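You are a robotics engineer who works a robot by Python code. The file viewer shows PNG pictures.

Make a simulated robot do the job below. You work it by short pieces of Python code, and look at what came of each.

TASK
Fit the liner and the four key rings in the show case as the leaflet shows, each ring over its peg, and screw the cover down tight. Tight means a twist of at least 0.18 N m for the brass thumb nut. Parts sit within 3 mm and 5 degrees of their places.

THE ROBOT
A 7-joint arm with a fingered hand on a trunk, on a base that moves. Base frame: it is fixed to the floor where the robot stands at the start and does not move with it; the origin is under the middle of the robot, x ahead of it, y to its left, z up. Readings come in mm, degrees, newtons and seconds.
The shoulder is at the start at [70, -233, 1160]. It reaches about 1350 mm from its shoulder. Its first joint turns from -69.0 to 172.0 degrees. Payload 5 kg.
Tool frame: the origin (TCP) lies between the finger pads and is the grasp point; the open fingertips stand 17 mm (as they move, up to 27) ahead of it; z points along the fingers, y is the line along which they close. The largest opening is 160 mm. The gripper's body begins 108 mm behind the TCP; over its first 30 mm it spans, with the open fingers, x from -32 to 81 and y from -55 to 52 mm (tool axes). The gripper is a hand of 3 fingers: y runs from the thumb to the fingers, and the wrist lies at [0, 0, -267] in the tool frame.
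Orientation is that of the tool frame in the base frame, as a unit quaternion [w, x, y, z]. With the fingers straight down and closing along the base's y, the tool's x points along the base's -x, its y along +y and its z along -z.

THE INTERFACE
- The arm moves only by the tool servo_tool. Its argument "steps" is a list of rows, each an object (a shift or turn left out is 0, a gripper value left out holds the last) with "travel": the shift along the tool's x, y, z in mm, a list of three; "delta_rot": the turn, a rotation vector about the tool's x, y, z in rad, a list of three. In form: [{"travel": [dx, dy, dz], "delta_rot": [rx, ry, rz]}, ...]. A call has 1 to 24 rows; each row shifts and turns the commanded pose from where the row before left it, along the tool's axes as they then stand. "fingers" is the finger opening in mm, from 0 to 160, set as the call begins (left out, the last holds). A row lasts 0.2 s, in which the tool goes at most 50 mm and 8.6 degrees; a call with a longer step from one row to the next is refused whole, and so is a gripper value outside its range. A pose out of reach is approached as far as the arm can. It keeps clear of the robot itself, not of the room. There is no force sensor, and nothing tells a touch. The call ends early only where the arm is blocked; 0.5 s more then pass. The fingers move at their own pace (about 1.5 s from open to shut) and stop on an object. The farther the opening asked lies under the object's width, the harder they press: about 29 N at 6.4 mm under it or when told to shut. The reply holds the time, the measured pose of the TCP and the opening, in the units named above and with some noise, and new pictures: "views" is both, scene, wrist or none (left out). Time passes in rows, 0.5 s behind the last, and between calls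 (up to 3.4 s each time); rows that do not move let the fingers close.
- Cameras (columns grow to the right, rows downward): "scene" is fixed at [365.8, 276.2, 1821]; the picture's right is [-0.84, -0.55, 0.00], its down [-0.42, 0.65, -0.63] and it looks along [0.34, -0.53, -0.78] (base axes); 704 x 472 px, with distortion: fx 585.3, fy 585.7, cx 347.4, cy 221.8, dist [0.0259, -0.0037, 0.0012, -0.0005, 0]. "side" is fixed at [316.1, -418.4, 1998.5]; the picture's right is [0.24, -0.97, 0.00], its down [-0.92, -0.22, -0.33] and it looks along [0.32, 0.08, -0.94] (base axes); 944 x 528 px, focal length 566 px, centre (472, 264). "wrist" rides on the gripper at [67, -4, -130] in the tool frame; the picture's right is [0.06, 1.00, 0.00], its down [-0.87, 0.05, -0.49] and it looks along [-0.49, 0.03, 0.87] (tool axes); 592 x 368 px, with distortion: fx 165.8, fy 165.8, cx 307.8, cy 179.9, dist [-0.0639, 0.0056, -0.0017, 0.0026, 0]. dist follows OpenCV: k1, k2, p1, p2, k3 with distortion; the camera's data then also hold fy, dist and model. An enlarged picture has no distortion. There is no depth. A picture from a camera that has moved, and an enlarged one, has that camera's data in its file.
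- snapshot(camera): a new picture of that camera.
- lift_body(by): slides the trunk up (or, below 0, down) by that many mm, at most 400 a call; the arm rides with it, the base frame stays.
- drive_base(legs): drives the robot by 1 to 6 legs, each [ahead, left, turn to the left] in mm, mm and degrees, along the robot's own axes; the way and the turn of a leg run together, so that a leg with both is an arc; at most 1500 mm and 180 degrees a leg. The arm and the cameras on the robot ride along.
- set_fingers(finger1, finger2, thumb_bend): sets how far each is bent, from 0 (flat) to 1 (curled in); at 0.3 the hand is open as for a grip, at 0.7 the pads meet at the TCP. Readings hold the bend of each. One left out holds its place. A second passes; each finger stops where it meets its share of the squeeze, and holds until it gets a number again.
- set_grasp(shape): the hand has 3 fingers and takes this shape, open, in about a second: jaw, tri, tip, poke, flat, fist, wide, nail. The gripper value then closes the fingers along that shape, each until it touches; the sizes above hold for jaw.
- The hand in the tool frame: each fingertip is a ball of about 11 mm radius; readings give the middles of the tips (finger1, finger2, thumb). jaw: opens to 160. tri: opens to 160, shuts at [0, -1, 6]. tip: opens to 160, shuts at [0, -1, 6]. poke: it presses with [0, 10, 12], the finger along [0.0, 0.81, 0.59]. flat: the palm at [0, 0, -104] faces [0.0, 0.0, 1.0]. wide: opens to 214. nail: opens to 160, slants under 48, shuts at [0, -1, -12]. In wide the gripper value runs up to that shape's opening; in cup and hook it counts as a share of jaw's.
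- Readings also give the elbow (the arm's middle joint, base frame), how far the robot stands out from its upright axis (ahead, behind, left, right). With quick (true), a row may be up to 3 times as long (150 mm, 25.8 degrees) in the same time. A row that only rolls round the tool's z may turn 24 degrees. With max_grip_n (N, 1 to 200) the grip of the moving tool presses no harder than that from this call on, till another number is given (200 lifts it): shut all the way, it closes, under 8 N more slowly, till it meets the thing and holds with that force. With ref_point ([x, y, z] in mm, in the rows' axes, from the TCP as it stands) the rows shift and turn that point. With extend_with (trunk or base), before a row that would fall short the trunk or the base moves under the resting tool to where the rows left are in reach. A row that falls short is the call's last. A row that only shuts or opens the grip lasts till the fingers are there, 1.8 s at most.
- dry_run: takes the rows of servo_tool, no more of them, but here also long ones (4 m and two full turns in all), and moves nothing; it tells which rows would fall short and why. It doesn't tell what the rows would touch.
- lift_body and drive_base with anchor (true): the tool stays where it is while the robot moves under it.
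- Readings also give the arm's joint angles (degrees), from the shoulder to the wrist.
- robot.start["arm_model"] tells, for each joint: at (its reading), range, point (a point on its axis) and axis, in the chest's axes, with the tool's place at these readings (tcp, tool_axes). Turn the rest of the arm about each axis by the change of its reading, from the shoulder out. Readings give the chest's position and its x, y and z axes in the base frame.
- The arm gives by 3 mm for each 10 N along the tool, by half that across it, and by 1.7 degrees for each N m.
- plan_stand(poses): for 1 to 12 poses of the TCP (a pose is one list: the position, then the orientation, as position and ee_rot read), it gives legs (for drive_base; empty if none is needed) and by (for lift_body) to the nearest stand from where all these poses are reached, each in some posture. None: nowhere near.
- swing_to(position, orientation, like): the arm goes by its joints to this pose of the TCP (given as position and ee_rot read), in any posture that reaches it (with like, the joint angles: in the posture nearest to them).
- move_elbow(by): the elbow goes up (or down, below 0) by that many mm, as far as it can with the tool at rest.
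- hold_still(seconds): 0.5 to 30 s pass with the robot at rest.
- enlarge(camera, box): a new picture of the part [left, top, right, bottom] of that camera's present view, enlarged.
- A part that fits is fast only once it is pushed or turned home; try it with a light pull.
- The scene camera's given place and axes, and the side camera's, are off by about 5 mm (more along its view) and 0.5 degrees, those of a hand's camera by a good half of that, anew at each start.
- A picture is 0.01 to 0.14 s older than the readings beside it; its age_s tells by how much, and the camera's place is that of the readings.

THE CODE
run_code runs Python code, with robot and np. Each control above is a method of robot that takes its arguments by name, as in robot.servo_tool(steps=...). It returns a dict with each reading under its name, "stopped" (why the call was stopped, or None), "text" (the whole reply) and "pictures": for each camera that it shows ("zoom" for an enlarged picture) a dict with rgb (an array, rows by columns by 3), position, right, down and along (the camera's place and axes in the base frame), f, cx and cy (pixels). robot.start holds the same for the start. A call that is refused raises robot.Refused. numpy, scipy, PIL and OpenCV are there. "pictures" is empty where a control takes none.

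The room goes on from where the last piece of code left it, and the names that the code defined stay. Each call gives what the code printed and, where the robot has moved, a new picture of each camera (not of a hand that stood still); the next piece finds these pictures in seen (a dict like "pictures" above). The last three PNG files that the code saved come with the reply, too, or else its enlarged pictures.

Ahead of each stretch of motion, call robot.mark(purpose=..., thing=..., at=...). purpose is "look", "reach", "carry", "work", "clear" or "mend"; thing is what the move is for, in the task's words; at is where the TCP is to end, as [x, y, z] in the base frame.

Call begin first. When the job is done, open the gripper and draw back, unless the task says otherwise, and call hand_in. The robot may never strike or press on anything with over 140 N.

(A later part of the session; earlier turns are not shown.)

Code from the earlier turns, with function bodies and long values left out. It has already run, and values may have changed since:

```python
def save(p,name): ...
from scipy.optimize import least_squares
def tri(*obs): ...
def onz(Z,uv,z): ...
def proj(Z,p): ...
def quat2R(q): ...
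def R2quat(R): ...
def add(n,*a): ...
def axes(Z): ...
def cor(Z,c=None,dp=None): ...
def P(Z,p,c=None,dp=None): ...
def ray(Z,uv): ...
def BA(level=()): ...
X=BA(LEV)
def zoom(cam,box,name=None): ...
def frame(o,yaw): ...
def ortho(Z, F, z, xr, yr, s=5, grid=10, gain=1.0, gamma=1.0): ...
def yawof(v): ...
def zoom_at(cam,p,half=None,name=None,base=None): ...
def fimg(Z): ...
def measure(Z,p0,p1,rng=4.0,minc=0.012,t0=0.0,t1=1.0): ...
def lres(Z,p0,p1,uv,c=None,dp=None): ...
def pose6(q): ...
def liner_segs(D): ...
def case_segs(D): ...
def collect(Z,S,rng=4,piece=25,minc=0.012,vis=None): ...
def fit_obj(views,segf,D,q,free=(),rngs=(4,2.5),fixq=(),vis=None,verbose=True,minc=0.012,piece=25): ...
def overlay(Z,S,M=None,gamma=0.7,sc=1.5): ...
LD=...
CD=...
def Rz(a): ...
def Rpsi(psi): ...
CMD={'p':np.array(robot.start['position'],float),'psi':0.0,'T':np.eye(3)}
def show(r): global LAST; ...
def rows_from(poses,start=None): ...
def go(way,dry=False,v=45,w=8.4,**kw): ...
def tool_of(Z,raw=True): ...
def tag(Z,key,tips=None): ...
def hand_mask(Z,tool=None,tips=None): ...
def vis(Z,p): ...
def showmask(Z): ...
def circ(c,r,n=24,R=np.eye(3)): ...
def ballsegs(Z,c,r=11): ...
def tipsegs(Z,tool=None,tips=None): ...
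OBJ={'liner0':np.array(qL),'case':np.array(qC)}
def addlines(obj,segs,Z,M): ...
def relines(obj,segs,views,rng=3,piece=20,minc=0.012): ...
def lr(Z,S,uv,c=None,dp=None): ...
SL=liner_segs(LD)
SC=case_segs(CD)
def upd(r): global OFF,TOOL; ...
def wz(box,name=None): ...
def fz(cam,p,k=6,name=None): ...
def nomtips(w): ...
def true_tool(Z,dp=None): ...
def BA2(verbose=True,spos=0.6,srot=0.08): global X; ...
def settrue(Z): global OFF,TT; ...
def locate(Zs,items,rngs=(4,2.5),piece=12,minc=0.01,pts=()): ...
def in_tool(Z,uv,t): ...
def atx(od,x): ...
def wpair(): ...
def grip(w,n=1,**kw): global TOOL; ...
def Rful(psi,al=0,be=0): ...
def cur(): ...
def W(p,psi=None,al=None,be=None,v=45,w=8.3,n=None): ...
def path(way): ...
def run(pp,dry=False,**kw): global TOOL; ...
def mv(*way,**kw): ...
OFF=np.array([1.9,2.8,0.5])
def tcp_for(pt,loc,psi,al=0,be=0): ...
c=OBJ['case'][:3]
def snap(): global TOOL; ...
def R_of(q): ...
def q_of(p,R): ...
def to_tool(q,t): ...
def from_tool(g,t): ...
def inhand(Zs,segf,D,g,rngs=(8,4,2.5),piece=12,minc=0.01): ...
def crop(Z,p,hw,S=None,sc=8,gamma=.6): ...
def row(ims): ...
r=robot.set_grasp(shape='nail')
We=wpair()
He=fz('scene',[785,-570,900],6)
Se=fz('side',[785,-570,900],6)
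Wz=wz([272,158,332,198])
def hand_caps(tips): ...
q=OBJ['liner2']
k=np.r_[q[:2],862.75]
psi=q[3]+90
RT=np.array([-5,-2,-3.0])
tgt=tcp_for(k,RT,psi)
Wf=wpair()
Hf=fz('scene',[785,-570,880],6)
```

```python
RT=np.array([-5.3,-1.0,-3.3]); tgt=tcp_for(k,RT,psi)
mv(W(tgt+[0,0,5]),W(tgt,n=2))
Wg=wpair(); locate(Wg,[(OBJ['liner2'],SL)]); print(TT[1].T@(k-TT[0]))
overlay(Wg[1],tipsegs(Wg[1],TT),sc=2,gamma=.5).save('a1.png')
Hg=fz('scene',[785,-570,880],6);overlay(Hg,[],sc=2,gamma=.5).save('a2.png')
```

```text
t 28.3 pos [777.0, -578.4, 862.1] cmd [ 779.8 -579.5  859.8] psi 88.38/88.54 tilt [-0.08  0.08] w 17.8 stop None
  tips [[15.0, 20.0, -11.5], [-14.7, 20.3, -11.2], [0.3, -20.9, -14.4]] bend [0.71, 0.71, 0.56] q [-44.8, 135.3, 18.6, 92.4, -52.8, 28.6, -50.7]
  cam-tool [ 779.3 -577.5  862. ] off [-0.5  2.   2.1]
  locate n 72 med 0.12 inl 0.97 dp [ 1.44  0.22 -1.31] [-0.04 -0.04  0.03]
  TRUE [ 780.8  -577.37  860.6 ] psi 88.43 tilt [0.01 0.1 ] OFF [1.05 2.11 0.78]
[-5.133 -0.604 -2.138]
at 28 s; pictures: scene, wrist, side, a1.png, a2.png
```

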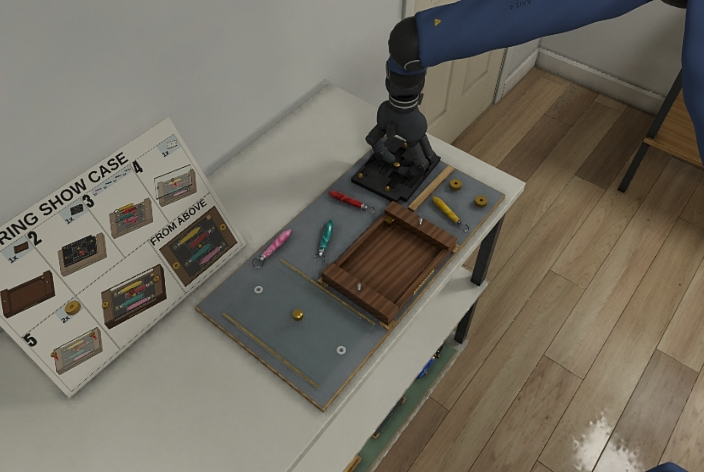

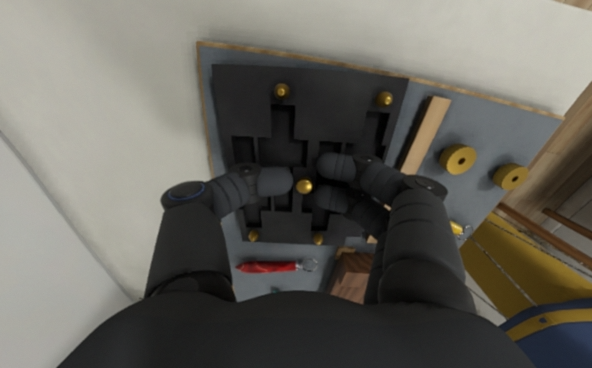

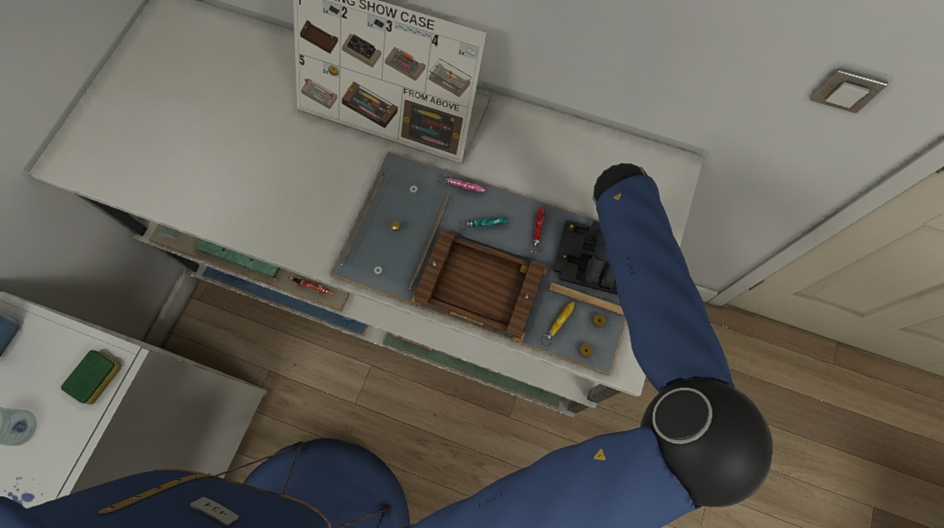

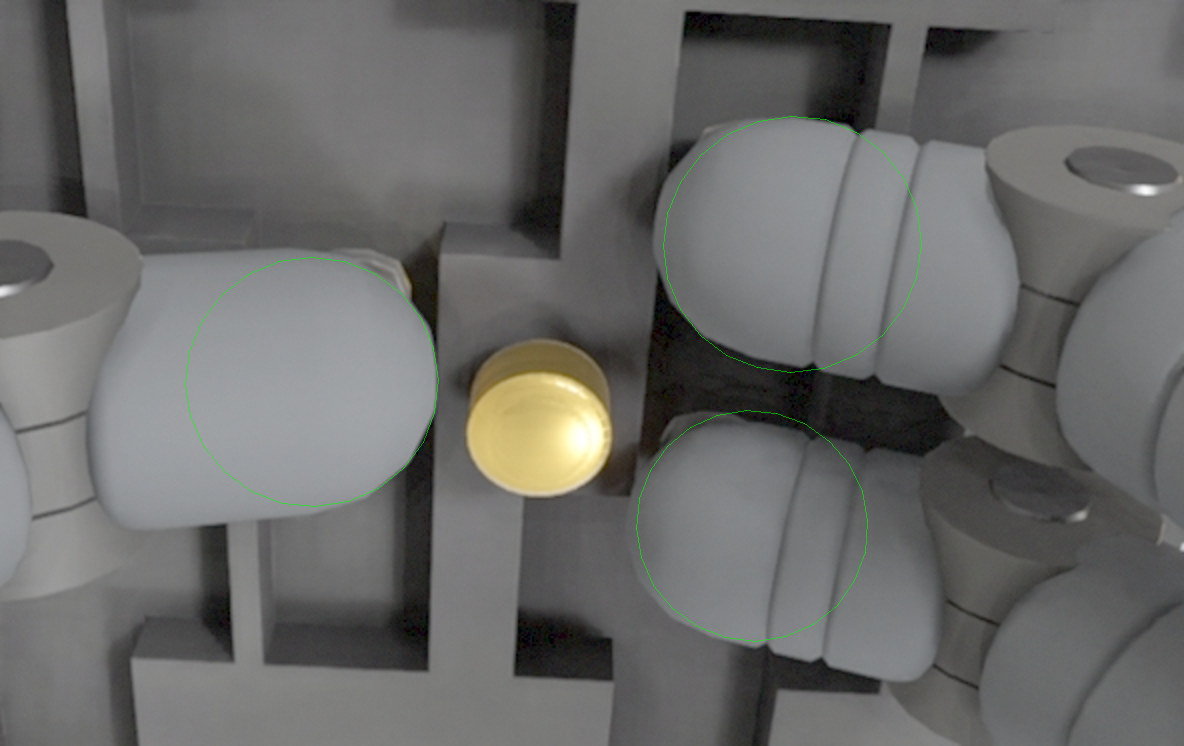

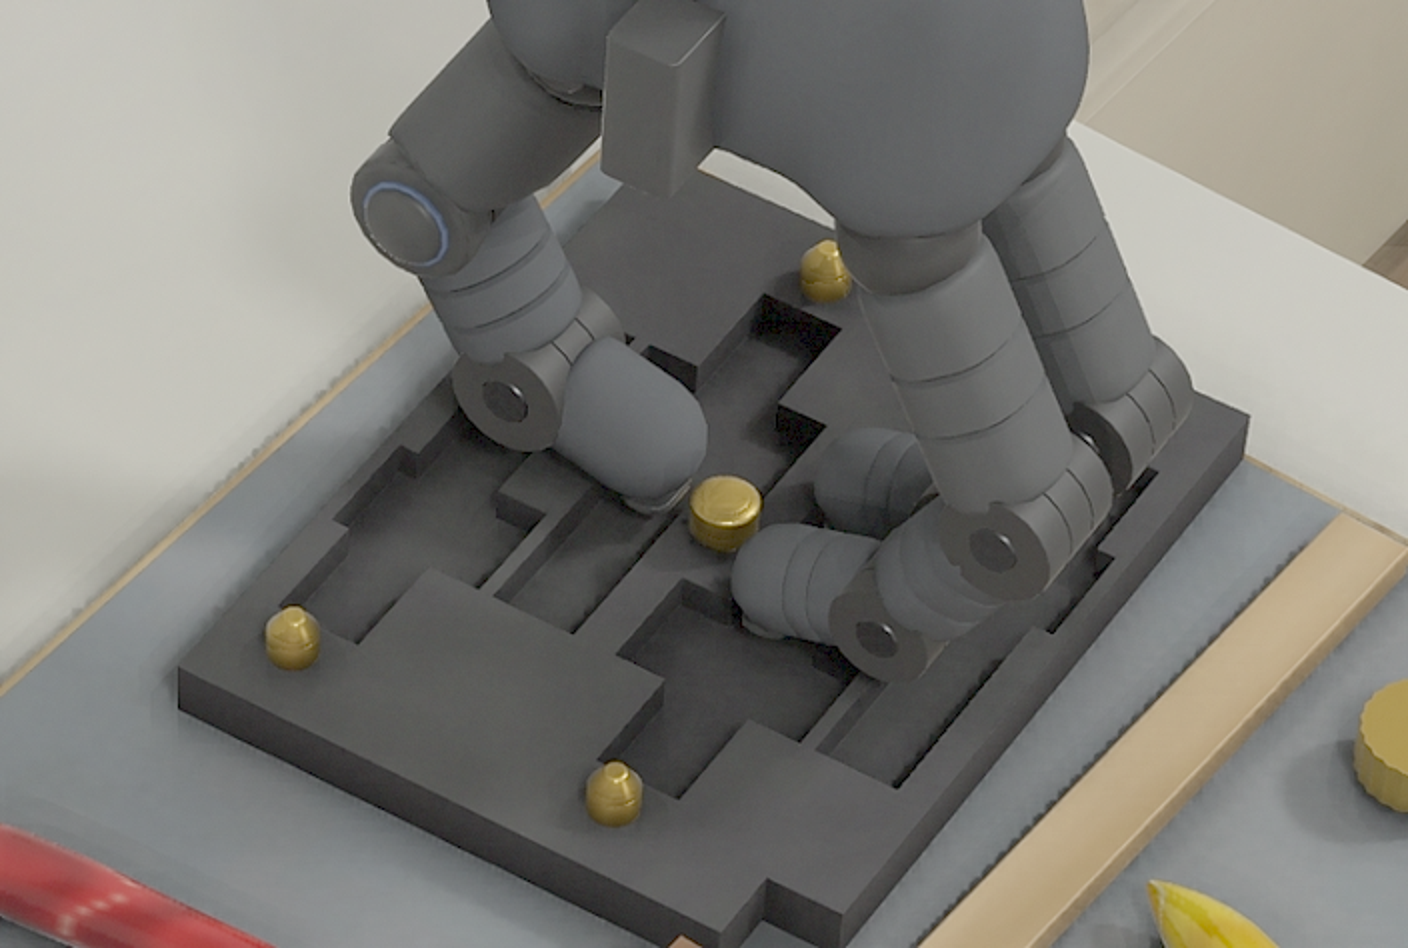

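```python
grip(0,max_grip_n=10)
Wh=wpair(); Hh=fz('scene',[785,-570,880],6); Sh=fz('side',[785,-570,870],6)
qh,_,_=fit_obj([Hh,Sh],liner_segs,LD,np.r_[OBJ['liner2'],0,0],vis=vis,rngs=(8,4,2.5))
G0=inhand(Wh,liner_segs,LD,to_tool(qh,TT),rngs=(6,4,2.5))
overlay(Wh[1],tipsegs(Wh[1],TOOL),sc=2,gamma=.5).save('a1.png')
overlay(Hh,pose6(qh)(SL),sc=2,gamma=.5).save('a2.png')
```

```text
t 29.5 pos [776.3, -577.8, 861.4] cmd [ 779.8 -579.5  859.8] psi 88.38/88.54 tilt [-0.08  0.08] w 11.0 stop None
  tips [[15.1, 15.5, -11.1], [-15.2, 15.9, -11.4], [-0.8, -18.7, -12.8]] bend [0.72, 0.72, 0.57] q [-44.8, 135.3, 18.6, 92.5, -52.7, 28.5, -50.7]
n 54 med|r| 0.15 inl 0.91 q [ 782.6  -572.11  862.7    -1.38   -0.02   -0.  ] {}
  in hand [-5.51 -2.22 -2.71] [-89.8    0.05   0.12] n 70
at 30 s; pictures: scene, wrist, side, a1.png, a2.png
```

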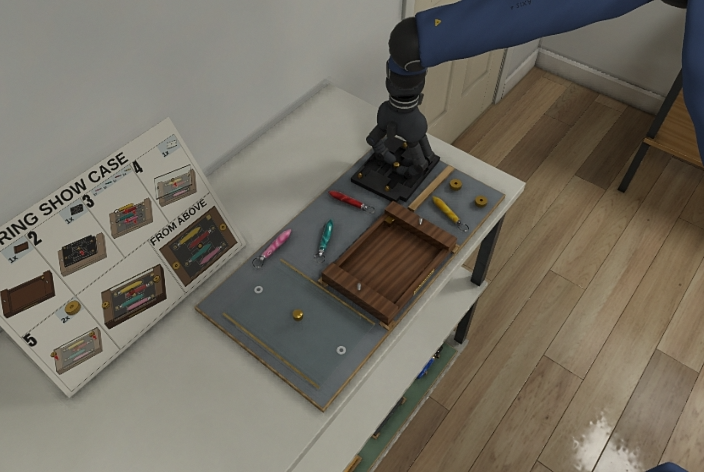

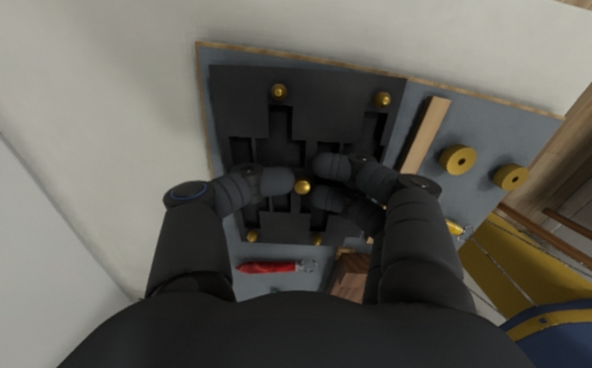

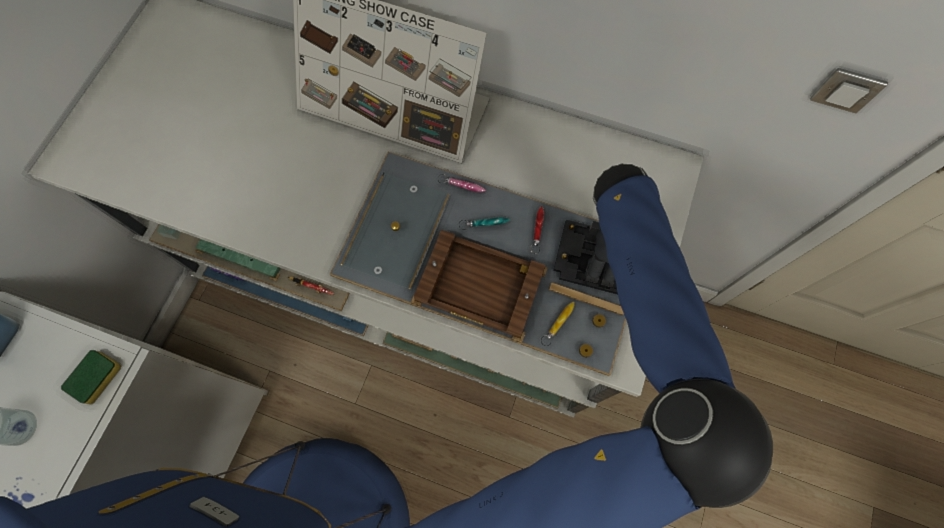

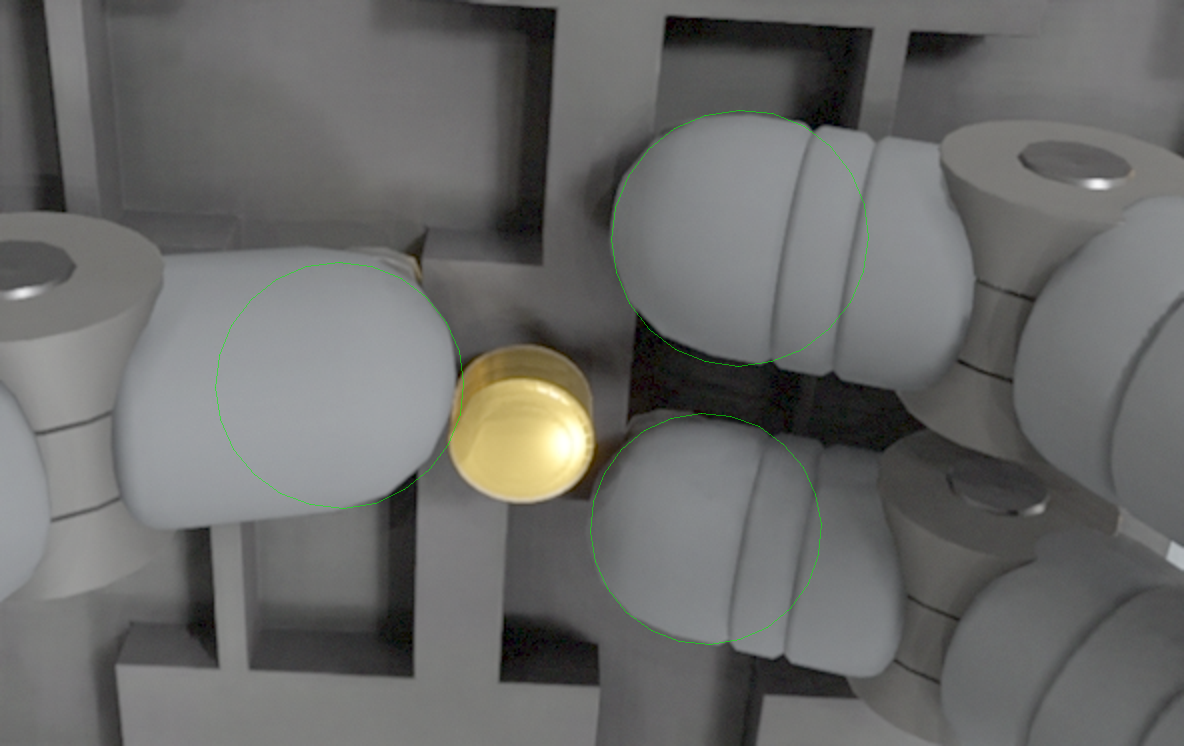

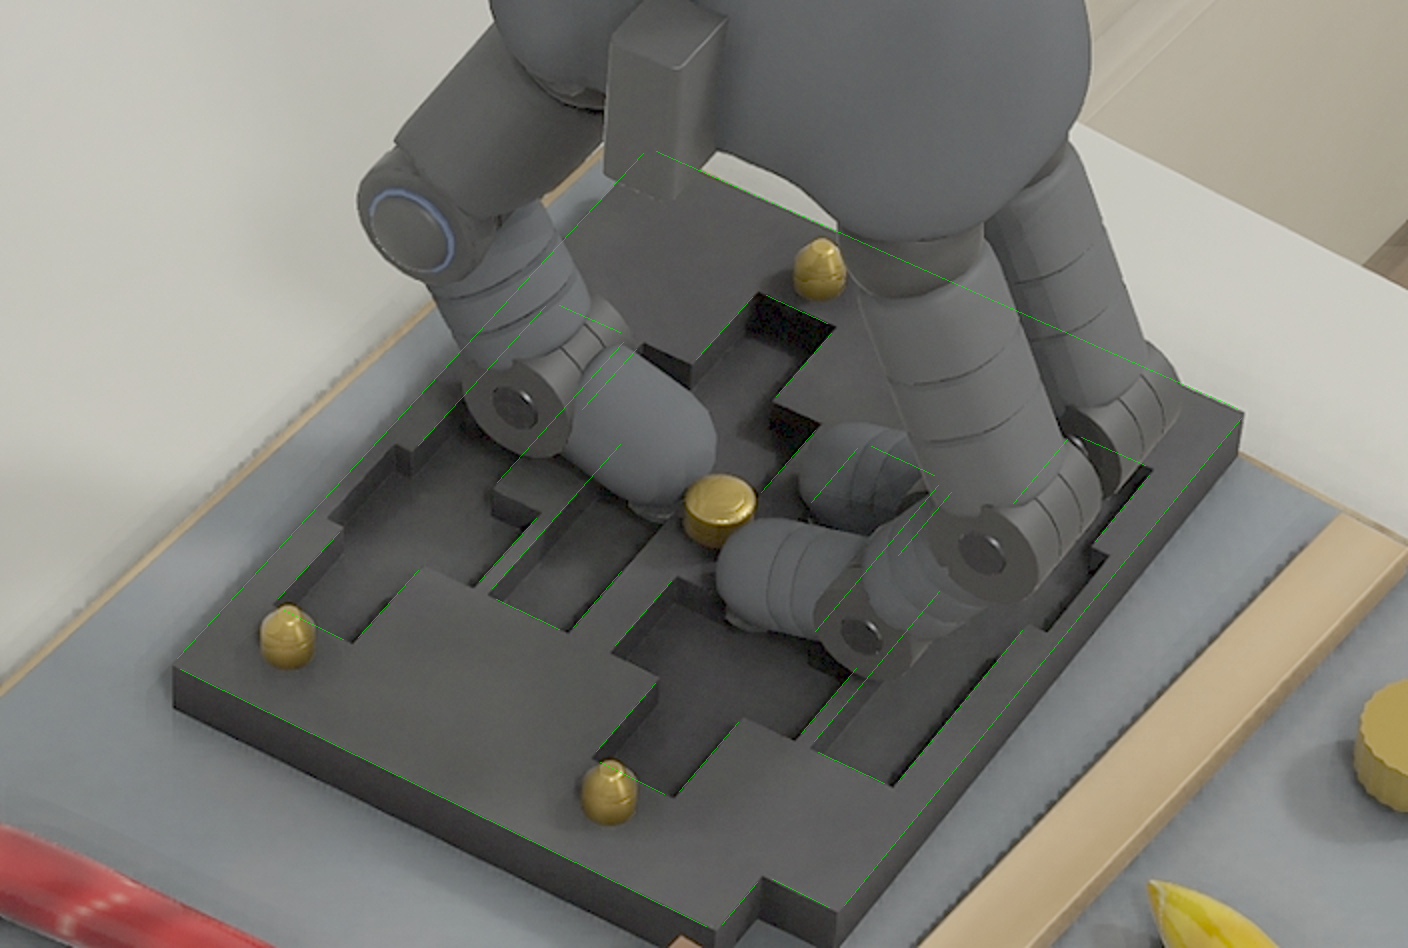

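```python
robot.mark(purpose='carry',thing='liner',at=[float(c[0]),float(c[1]),868])
p=CMD['p']+OFF
mv(W(p+[0,0,4],n=1),W(p+[0,0,10],n=1))
Wi=wpair(); G1=inhand(Wi,liner_segs,LD,G0)
Hi=fz('scene',[785,-572,880],5); Si=fz('side',[785,-572,875],6)
qi,_,_=fit_obj([Hi,Si],liner_segs,LD,from_tool(G1,TOOL),vis=vis,rngs=(6,4,2.5))
overlay(Wi[0],pose6(from_tool(G1,TOOL))(SL),sc=2,gamma=.5).save('a1.png')
overlay(Hi,pose6(qi)(SL),sc=2,gamma=.5).save('a2.png')
```

```text
t 30.3 pos [778.9, -578.3, 871.5] cmd [ 779.8 -579.5  869.8] psi 88.38/88.54 tilt [-0.08  0.08] w 11.1 stop None
  tips [[15.1, 15.5, -11.1], [-15.2, 15.9, -11.4], [-0.8, -18.7, -12.8]] bend [0.72, 0.72, 0.57] q [-44.1, 135.5, 18.4, 92.3, -53.2, 29.2, -50.9]
  cam-tool [ 780.8 -576.9  870.8] off [1.  2.5 1. ]
  in hand [-5.52 -2.25 -2.62] [-89.81   0.27   0.13] n 74
n 51 med|r| 0.15 inl 0.9 q [ 782.41 -571.57  872.91   -1.37    0.07    0.28] {}
at 30 s; pictures: scene, wrist, side, a1.png, a2.png
```

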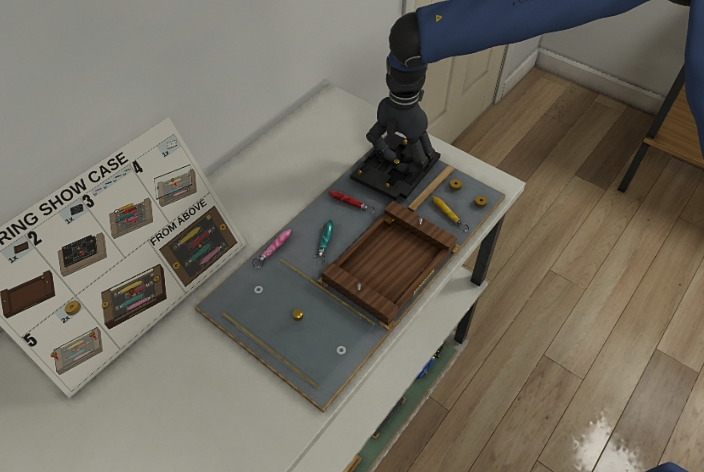

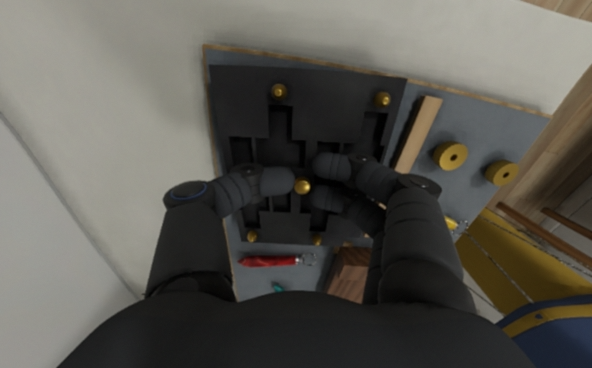

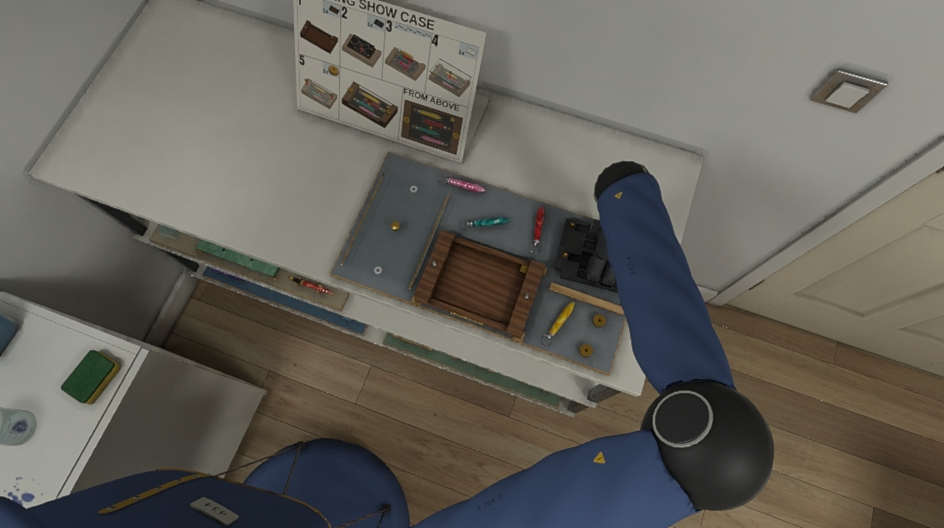

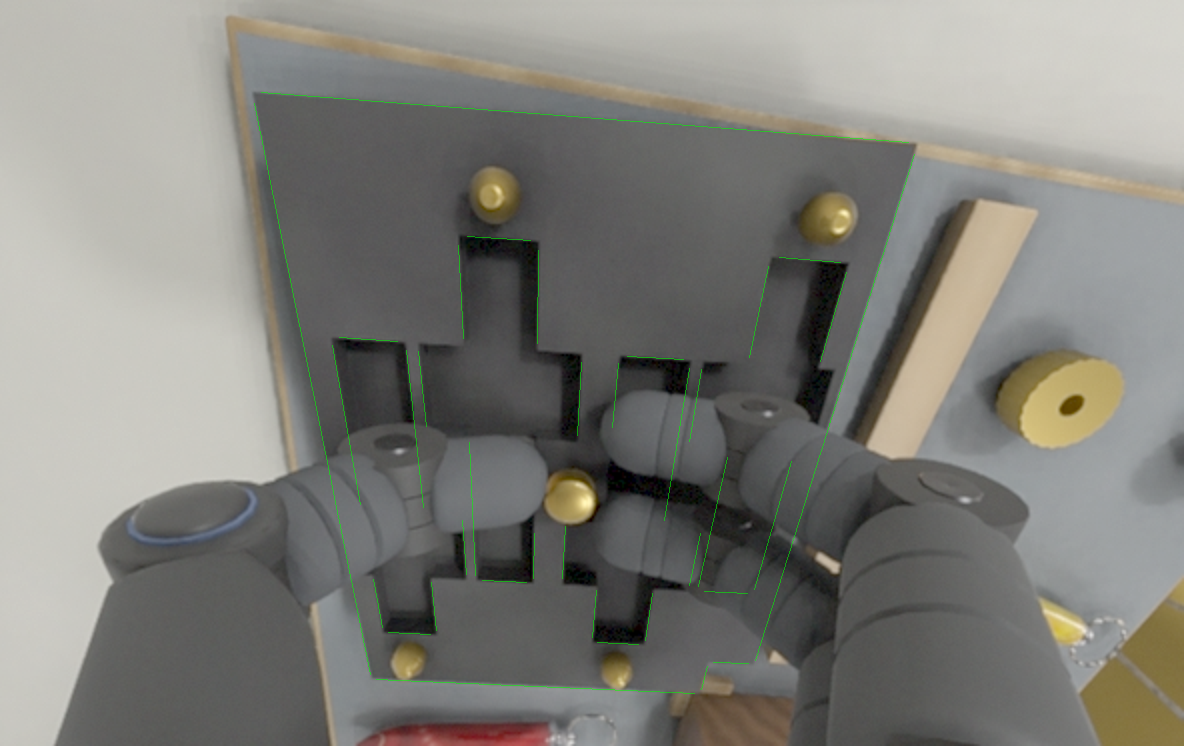

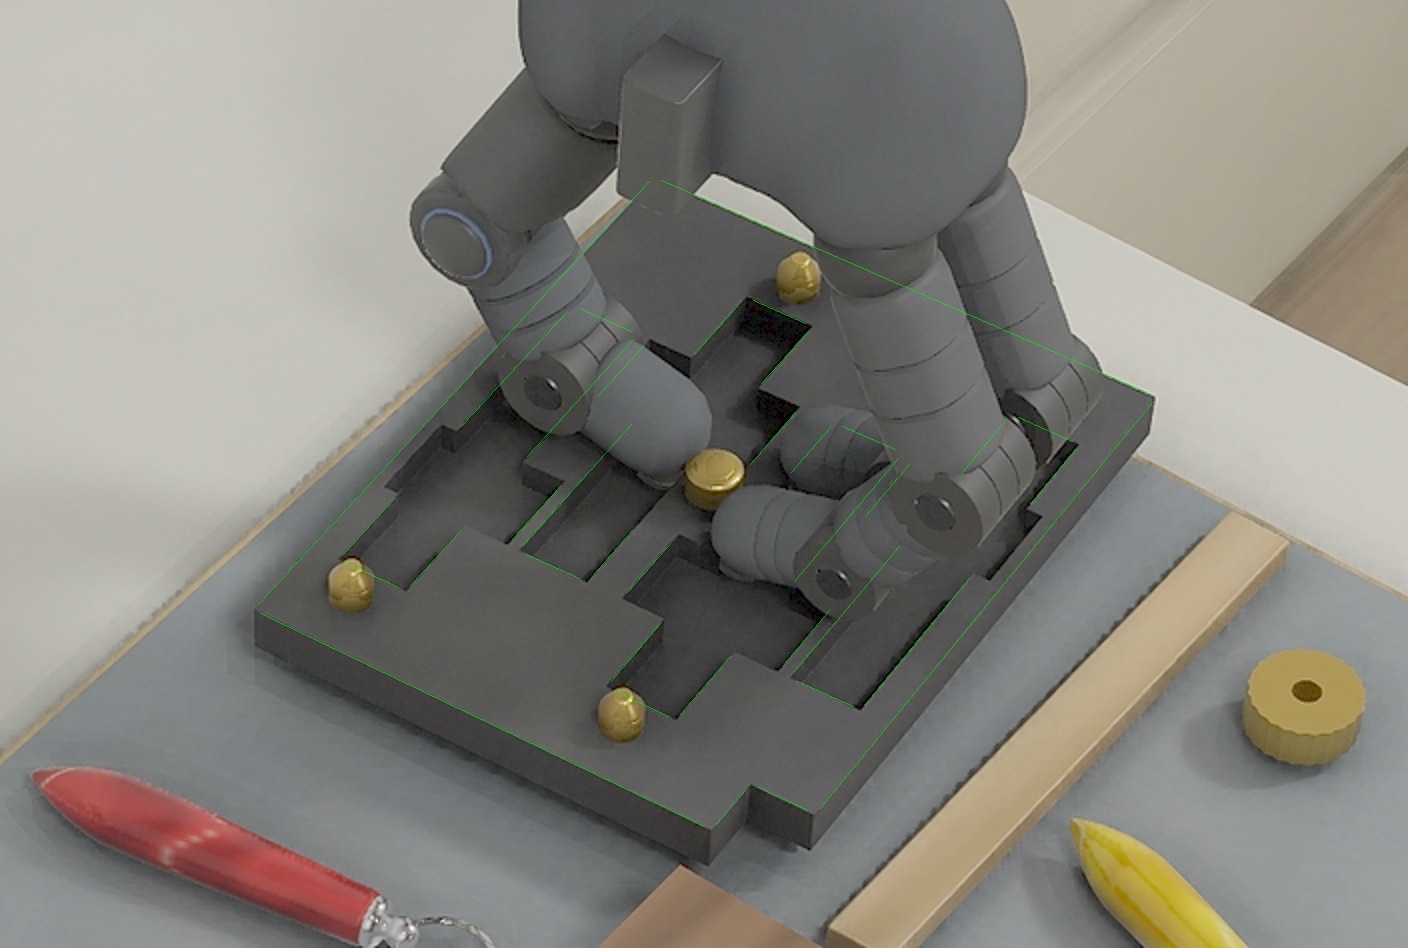

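```python
def carry(p1,psi1,zt,z1=None,lift0=12,n=None,al=None,be=None,fr0=3,fr1=2):
    # one flowing arc: up, over at height zt, down to z1; the turn runs along
    s0=np.r_[CMD['p'],CMD['psi'],CMD['al'],CMD['be']]; p1=np.array(p1,float)-OFF; zt=zt-OFF[2]; z1=p1[2]
    a1=np.array([psi1,s0[4] if al is None else al,s0[5] if be is None else be])
    L=np.linalg.norm(p1[:2]-s0[:2])
    n=n or int(max(np.ceil(np.linalg.norm(a1-s0[3:])/8.45),np.ceil(L*1.5/42)+fr0-1+fr1-1,6))
    out=[];z0=s0[2]
    if lift0: z0=min(zt,z0+lift0); out.append(np.r_[s0[:2],z0,s0[3:]])
    sm=lambda t: (lambda u:u*u*(3-2*u))(np.clip(t,0,1))
    for i in range(1,n+1):
        t=sm((i-(fr0-1))/(n-(fr0-1)-(fr1-1)))
        z=z0+(zt-z0)*min(1,i/fr0)+(z1-zt)*max(0,(i-(n-fr1))/fr1)
        out.append(np.r_[s0[:2]+(p1[:2]-s0[:2])*t,z,s0[3:]+(a1-s0[3:])*i/n])
    return out
def tool_for(qt,g):
    R=R_of(qt)@g[1].T; return qt[:3]-R@g[0],R
qC=OBJ['case']; c=qC[:3]
qt=np.r_[c[:2],c[2]+11.5+18,qC[3]+180]
p1,R1=tool_for(qt,G1); psi1=yawof(-R1[:,0]); print(p1,psi1)
pp=carry(p1,psi1,926,lift0=15,fr1=1)
print(len(pp)); r=run(pp,dry=True)
if 'every row' in r['text']:
    run(pp)
    Wj=[wz([150,20,470,300]),wz([210,20,400,130])]; G2=inhand(Wj[:1],liner_segs,LD,G1,rngs=(4,2.5))
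    Hj=fz('scene',[663,-339,895],4); Sj=fz('side',[663,-339,895],4.5)
    overlay(Wj[0],np.r_[pose6(from_tool(G2,TOOL))(SL),pose6(qC)(SC)],sc=2,gamma=.5).save('a1.png')
    overlay(Hj,np.r_[pose6(from_tool(G2,TOOL))(SL),pose6(qC)(SC)],sc=2,gamma=.5).save('a2.png')
```

```text
[ 665.719 -333.872  910.031] -96.33935701860129
23
every row is in reach
fingertips at the last pose, as now bent (base frame): [[681.0, -322.0, 921.0], [677.0, -351.0, 921.0], [644.0, -333.0, 923.0]]
t 35.4 pos [663.2, -335.1, 909.8] cmd [ 664.7 -336.   909.2] psi -96.16/-96.34 tilt [-0.16  0.01] w 11.1 stop None
  tips [[15.1, 15.5, -11.1], [-15.2, 15.9, -11.4], [-0.8, -18.7, -12.8]] bend [0.72, 0.72, 0.57] q [-47.4, 132.4, 45.7, 118.8, -68.1, 18.7, 160.2]
  cam-tool [ 663.6 -335.   910.7] off [-1.   1.   1.5]
  in hand [-5.61 -2.15 -2.55] [-89.78   0.3    0.14] n 64
at 35 s; pictures: scene, wrist, side, a1.png, a2.png
```

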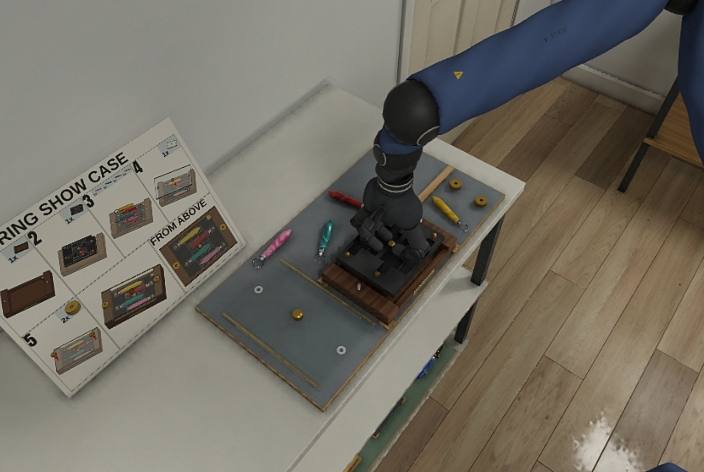

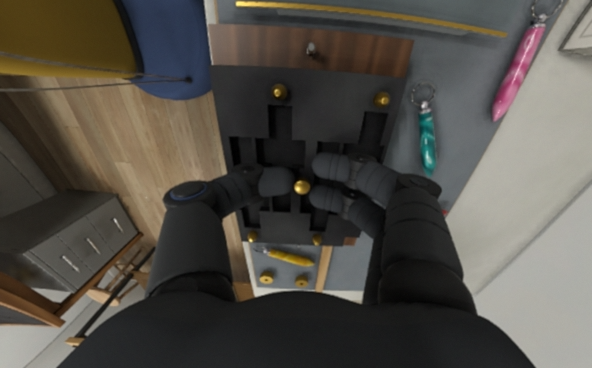

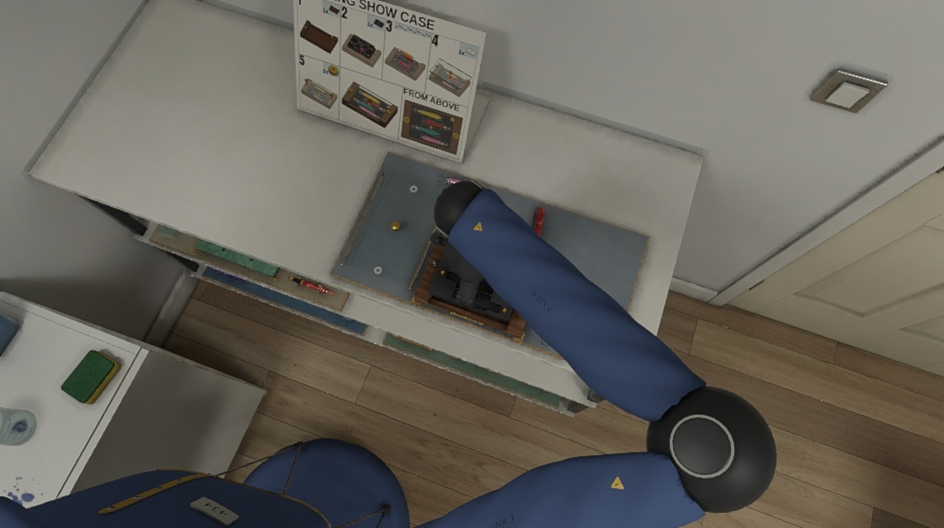

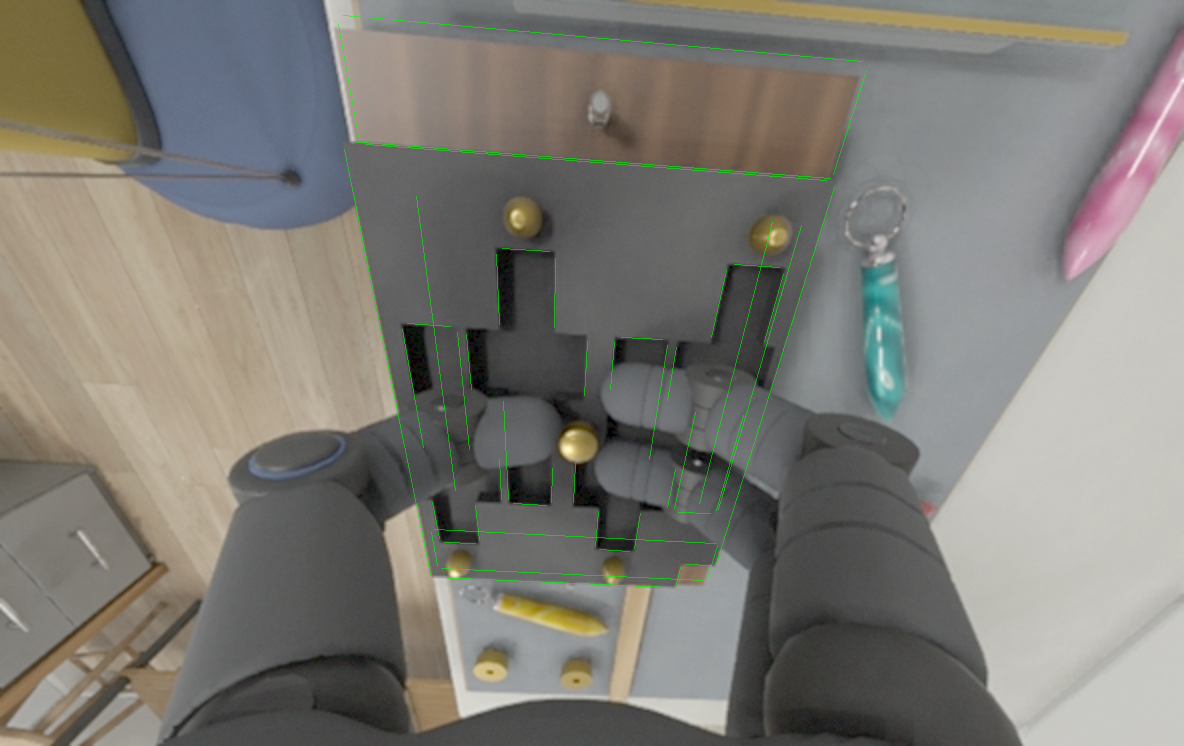

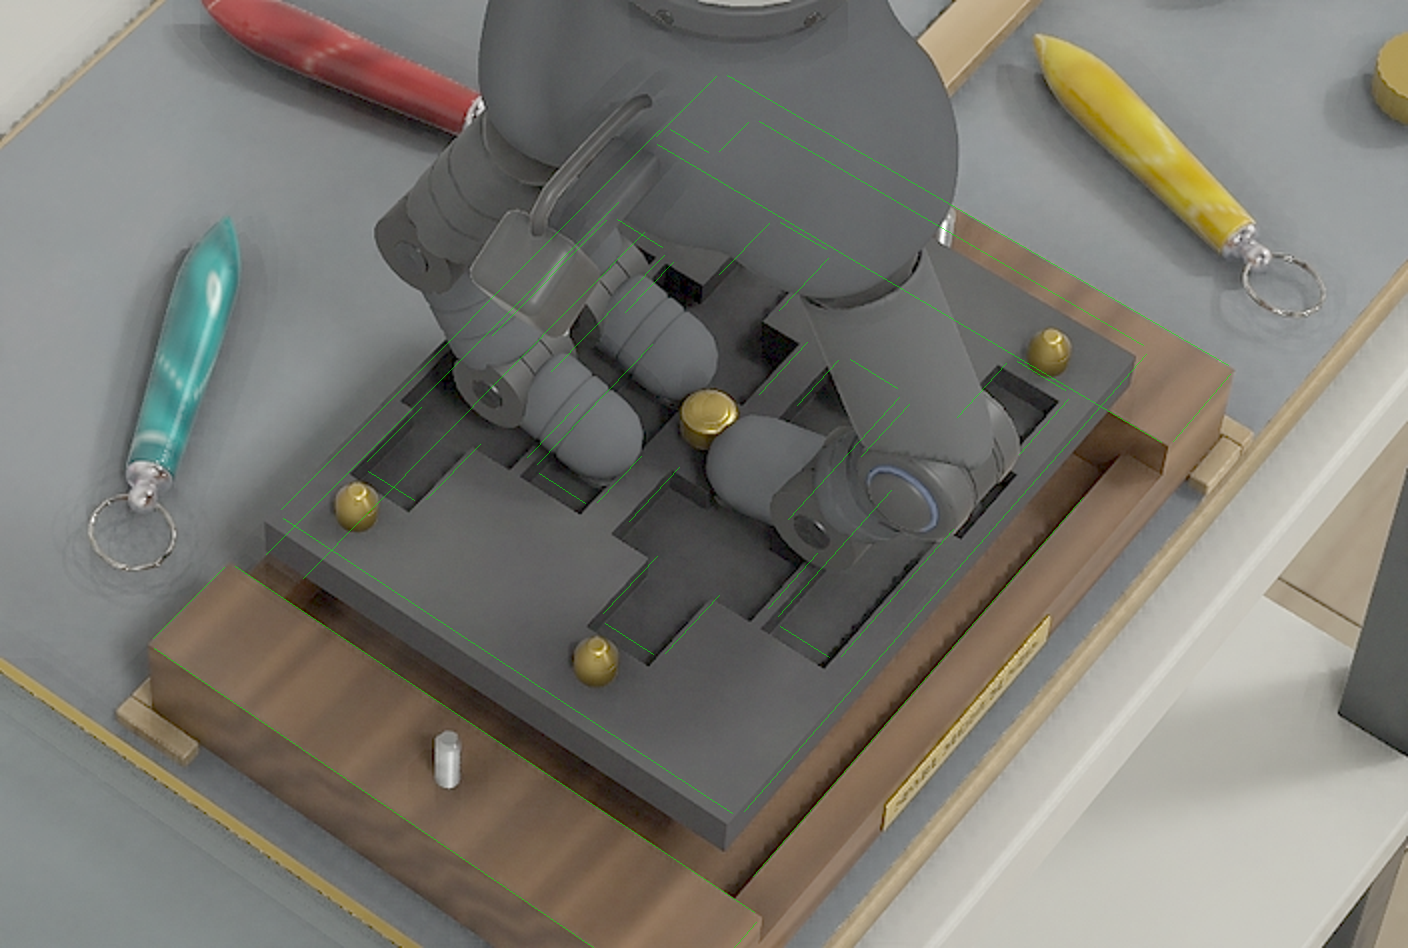

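```python
def occl(q,segsD=None):
    # is a point hidden behind the liner (pose q) ?
    R=R_of(q)
    def v(Z,p):
        if not vis(Z,p): return False
        o=cor(Z)[0]; a=R.T@(o-q[:3]); b=R.T@(p-q[:3])
        for z in (0,-11.5):
            if b[2]<z-0.01:
                x=a+(b-a)*(z-a[2])/(b[2]-a[2])
                if abs(x[0])<69.5 and abs(x[1])<87.5: return False
        return True
    return v
def locate(Zs,items,rngs=(4,2.5),piece=12,minc=0.01,pts=(),dp0=None,v=None,sp=2.0):
    dp=np.zeros(6) if dp0 is None else np.array(dp0,float); sd=np.r_[[sp]*3,[np.radians(0.12)]*3]
    for rng in rngs:
        L=[]
        for Z in Zs:
            Z['dp']=dp
            for q,segs in items:
                S=pose6(q)(segs); M=collect(Z,S,rng*max(1,Z['f']/400),piece,minc,v or vis)
                if M: L.append((Z,np.array([S[i] for _,i,_ in M]),np.array([uv for _,_,uv in M])))
        def f(x): return np.concatenate([lr(Z,S,uv,None,x)/0.5 for Z,S,uv in L]+[(P(Z,p,None,x)-uv)/0.7 for Z,p,uv in pts]+[x/sd])
        s=least_squares(f,dp,loss='cauchy',f_scale=1.5,x_scale=sd); dp=s.x
    for Z in Zs: Z['dp']=dp
    r=s.fun[:-6]*0.5; print('  locate n',len(r),'med',np.median(abs(r)).round(2),'inl',(abs(r)<1).mean().round(2),'dp',dp[:3].round(2),np.degrees(dp[3:]).round(2))
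    settrue(Zs[0]); return dp
def relcase(q):
    d=Rz(qC[3]).T@(q[:3]-qC[:3]); return np.r_[d,(q[3]-qC[3]+90)%180-90,q[4:]].round(2)
q0=from_tool(G2,TOOL); q0[1]+=3.6
qj,_,Mj=fit_obj([Hj,Sj],liner_segs,LD,q0,vis=vis,rngs=(5,3,2)); print('fixed cams',relcase(qj))
qj1,_,_=fit_obj([Hj],liner_segs,LD,qj,vis=vis,rngs=(2,),fixq=(2,4,5)); print('scene',relcase(qj1))
qj2,_,_=fit_obj([Sj],liner_segs,LD,qj,vis=vis,rngs=(2,),fixq=(2,4,5)); print('side',relcase(qj2))
fit_obj([Hj,Sj],case_segs,CD,qC,vis=occl(qj),rngs=(2.5,),fixq=(2,))
DPc=locate(Wj,[(qC,SC)],dp0=[0,3.6,0,0,0,0],v=occl(qj),pts=[(Wj[0],X['studL'],(300,51.5)),(Wj[0],X['ringT'],(437.5,108.5)),(Wj[0],X['nut2'],(245,333.5)),(Wj[0],X['nut1'],(288,338))])
print('wrist',relcase(from_tool(G2,TT)))
overlay(Wj[0],np.r_[pose6(from_tool(G2,TT))(SL),pose6(qC)(SC)],sc=2,gamma=.5).save('a1.png')
overlay(Sj,np.r_[pose6(qj)(SL),pose6(qC)(SC)],Mj,sc=1.5,gamma=.5).save('a2.png')
```

```text
n 41 med|r| 0.2 inl 0.83 q [ 659.87 -337.16  912.33  174.11    0.25   -0.18] {}
fixed cams [-3.2   1.61 29.15  0.26  0.25 -0.18]
n 24 med|r| 0.13 inl 0.88 q [ 659.26 -337.1   912.33  174.13    0.25   -0.18] {}
scene [-3.82  1.6  29.15  0.28  0.25 -0.18]
n 18 med|r| 0.14 inl 0.94 q [ 659.97 -337.17  912.33  174.11    0.25   -0.18] {}
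side [-3.1   1.61 29.15  0.26  0.25 -0.18]
n 36 med|r| 0.12 inl 1.0 q [ 662.87 -339.08  883.18   -6.15] {}
  locate n 33 med 0.06 inl 0.97 dp [1.84 3.06 0.14] [-0.07 -0.03  0.16]
  TRUE [ 665.72 -332.11  910.92] psi -96.09 tilt [-0.22 -0.23] OFF [1.05 3.87 1.68]
wrist [-0.06  1.66 30.33  0.28 -0.12 -0.1 ]
at 35 s; pictures: a1.png, a2.png
```

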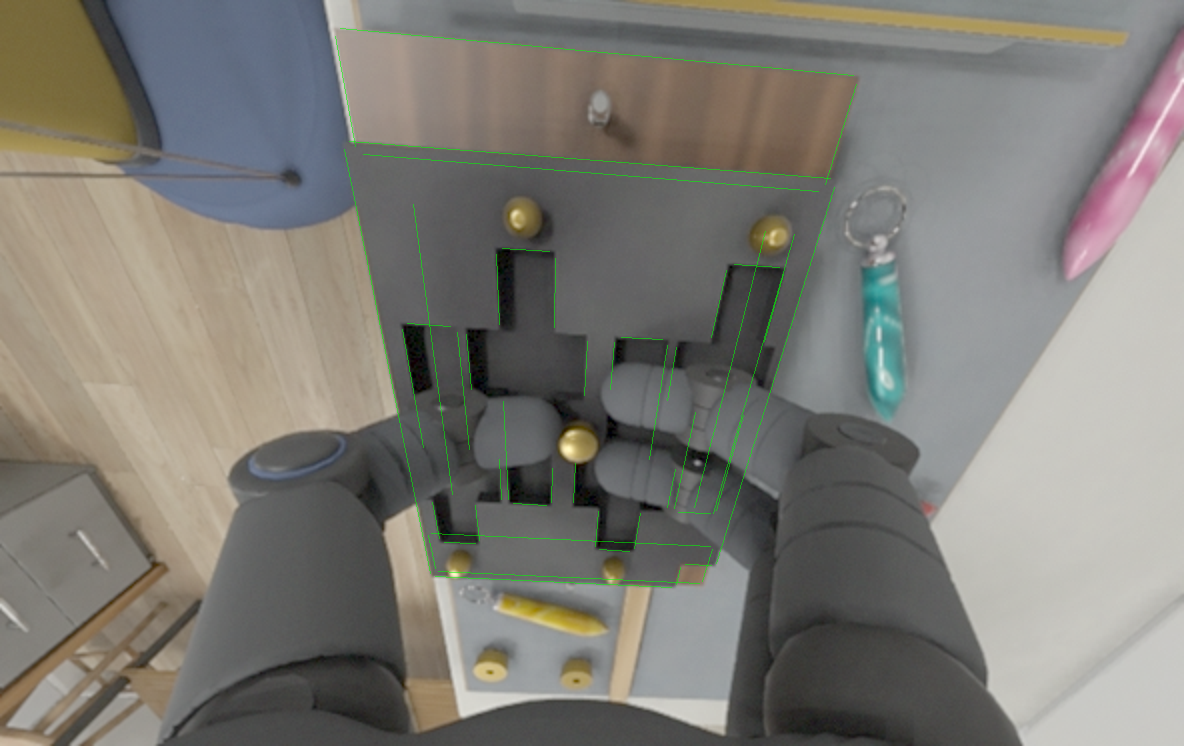

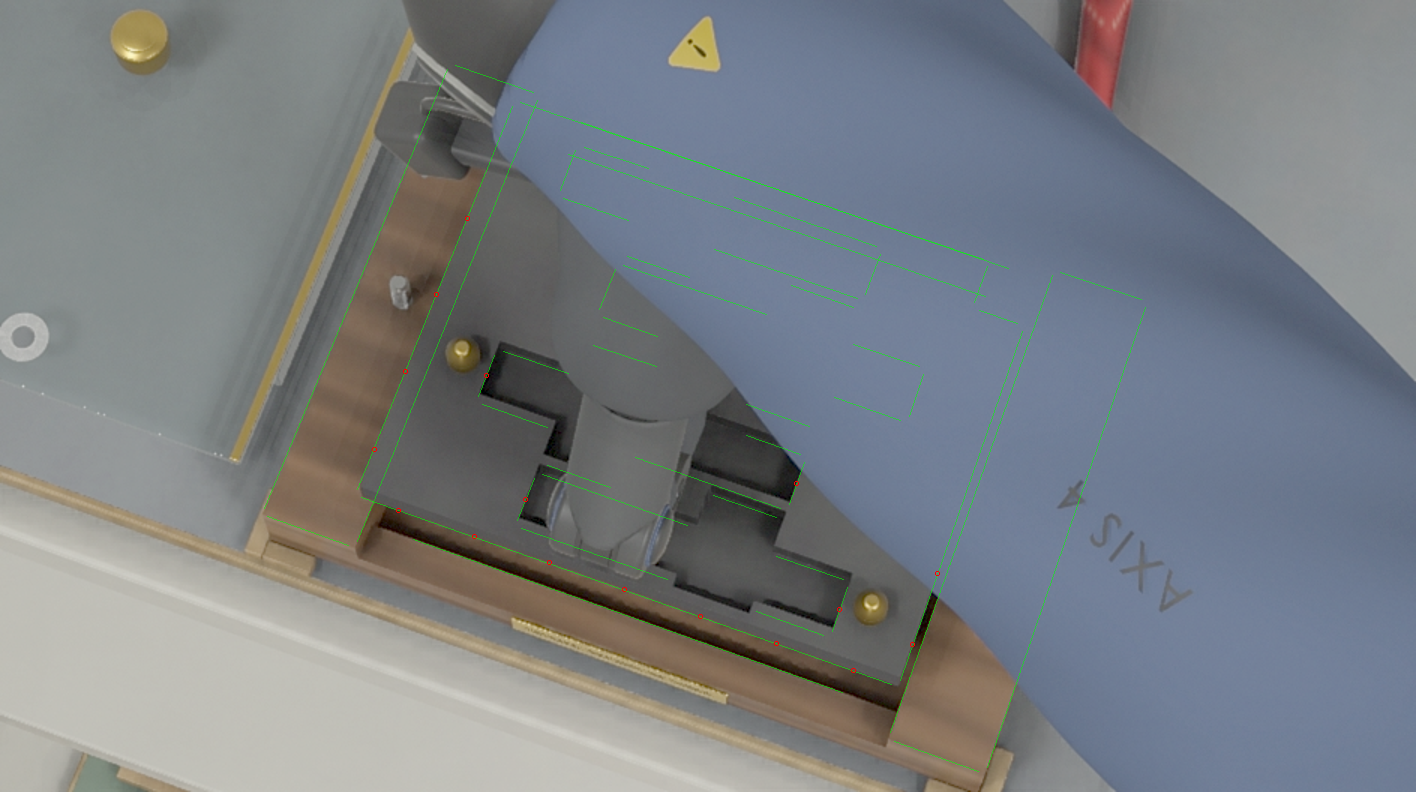

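```python
qj,_,Mj=fit_obj([Hj,Sj],liner_segs,LD,from_tool(G2,TT),vis=vis,rngs=(3,2)); e1=relcase(qj); e2=relcase(from_tool(G2,TT)); print(e1,e2)
def shift_case(dx,dy,dz,dyaw,about):
    # move the held part by so much in the case's axes, turning it about the point 'about'
    p=CMD['p']+OFF; p=about+Rz(dyaw)@(p-about)+Rz(qC[3])@np.array([dx,dy,dz]); return p,CMD['psi']+dyaw
def seeliner():
    global G2,Wk,Hk,Sk,qk
    Wk=[wz([150,20,470,300]),wz([205,20,415,150])]; G2=inhand(Wk[:1],liner_segs,LD,G2,rngs=(4,2.5))
    pred=(CMD['p']+OFF)-TOOL[0]
    q0=from_tool(G2,(TOOL[0]+pred,TOOL[1]))
    locate(Wk,[(qC,SC)],dp0=np.r_[pred,0,0,0],v=occl(q0),rngs=(3,2))
    qw=from_tool(G2,TT)
    Hk=fz('scene',[663,-339,890],4); Sk=fz('side',[663,-339,890],4.5)
    qk,_,M=fit_obj([Hk,Sk],liner_segs,LD,qw,vis=vis,rngs=(3,2))
    print('wrist',relcase(qw),'fixed',relcase(qk))
    overlay(Wk[1],np.r_[pose6(qw)(SL),pose6(qC)(SC)],sc=2,gamma=.5).save('a1.png'); overlay(Hk,[],sc=2,gamma=.6).save('a2.png')
    return relcase(qw),relcase(qk)
if abs(e1[:2]-e2[:2]).max()<0.8:
    e=(e1+e2)/2
    p,ps=shift_case(-e[0],-e[1],11.5+2.5-e[2],-e[3],qj[:3])
    mv(W(p+[0,0,5],ps),W(p))
    ew,ef=seeliner()
```

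```text
n 43 med|r| 0.11 inl 1.0 q [ 662.7  -337.43  912.35  174.14    0.26   -0.18] {}
[-0.36  1.65 29.17  0.29  0.26 -0.18] [-0.06  1.66 30.33  0.28 -0.12 -0.1 ]
t 36.3 pos [662.5, -336.0, 894.5] cmd [ 664.7 -337.7  893.5] psi -96.81/-96.62 tilt [-0.15  0.17] w 11.1 stop None
  tips [[15.1, 15.5, -11.1], [-15.2, 15.9, -11.4], [-0.8, -18.7, -12.8]] bend [0.72, 0.72, 0.57] q [-48.4, 132.1, 45.1, 118.9, -67.1, 17.5, 160.6]
  cam-tool [ 664.1 -336.7  895.5] off [-0.6  1.   2. ]
  in hand [-5.59 -2.15 -2.52] [-89.8    0.38   0.13] n 61
  locate n 36 med 0.07 inl 0.97 dp [ 0.72  3.14 -1.27] [ 0.04 -0.03  0.01]
  TRUE [ 664.94 -333.49  894.2 ] psi -96.76 tilt [-0.21  0.12] OFF [0.21 4.18 0.7 ]
n 47 med|r| 0.12 inl 1.0 q [ 662.12 -338.86  896.91  173.49    0.28   -0.07] {}
wrist [-0.76  0.23 13.54 -0.41  0.21 -0.19] fixed [-0.78  0.17 13.73 -0.36  0.28 -0.07]
at 36 s; pictures: scene, wrist, side, a1.png, a2.png
```

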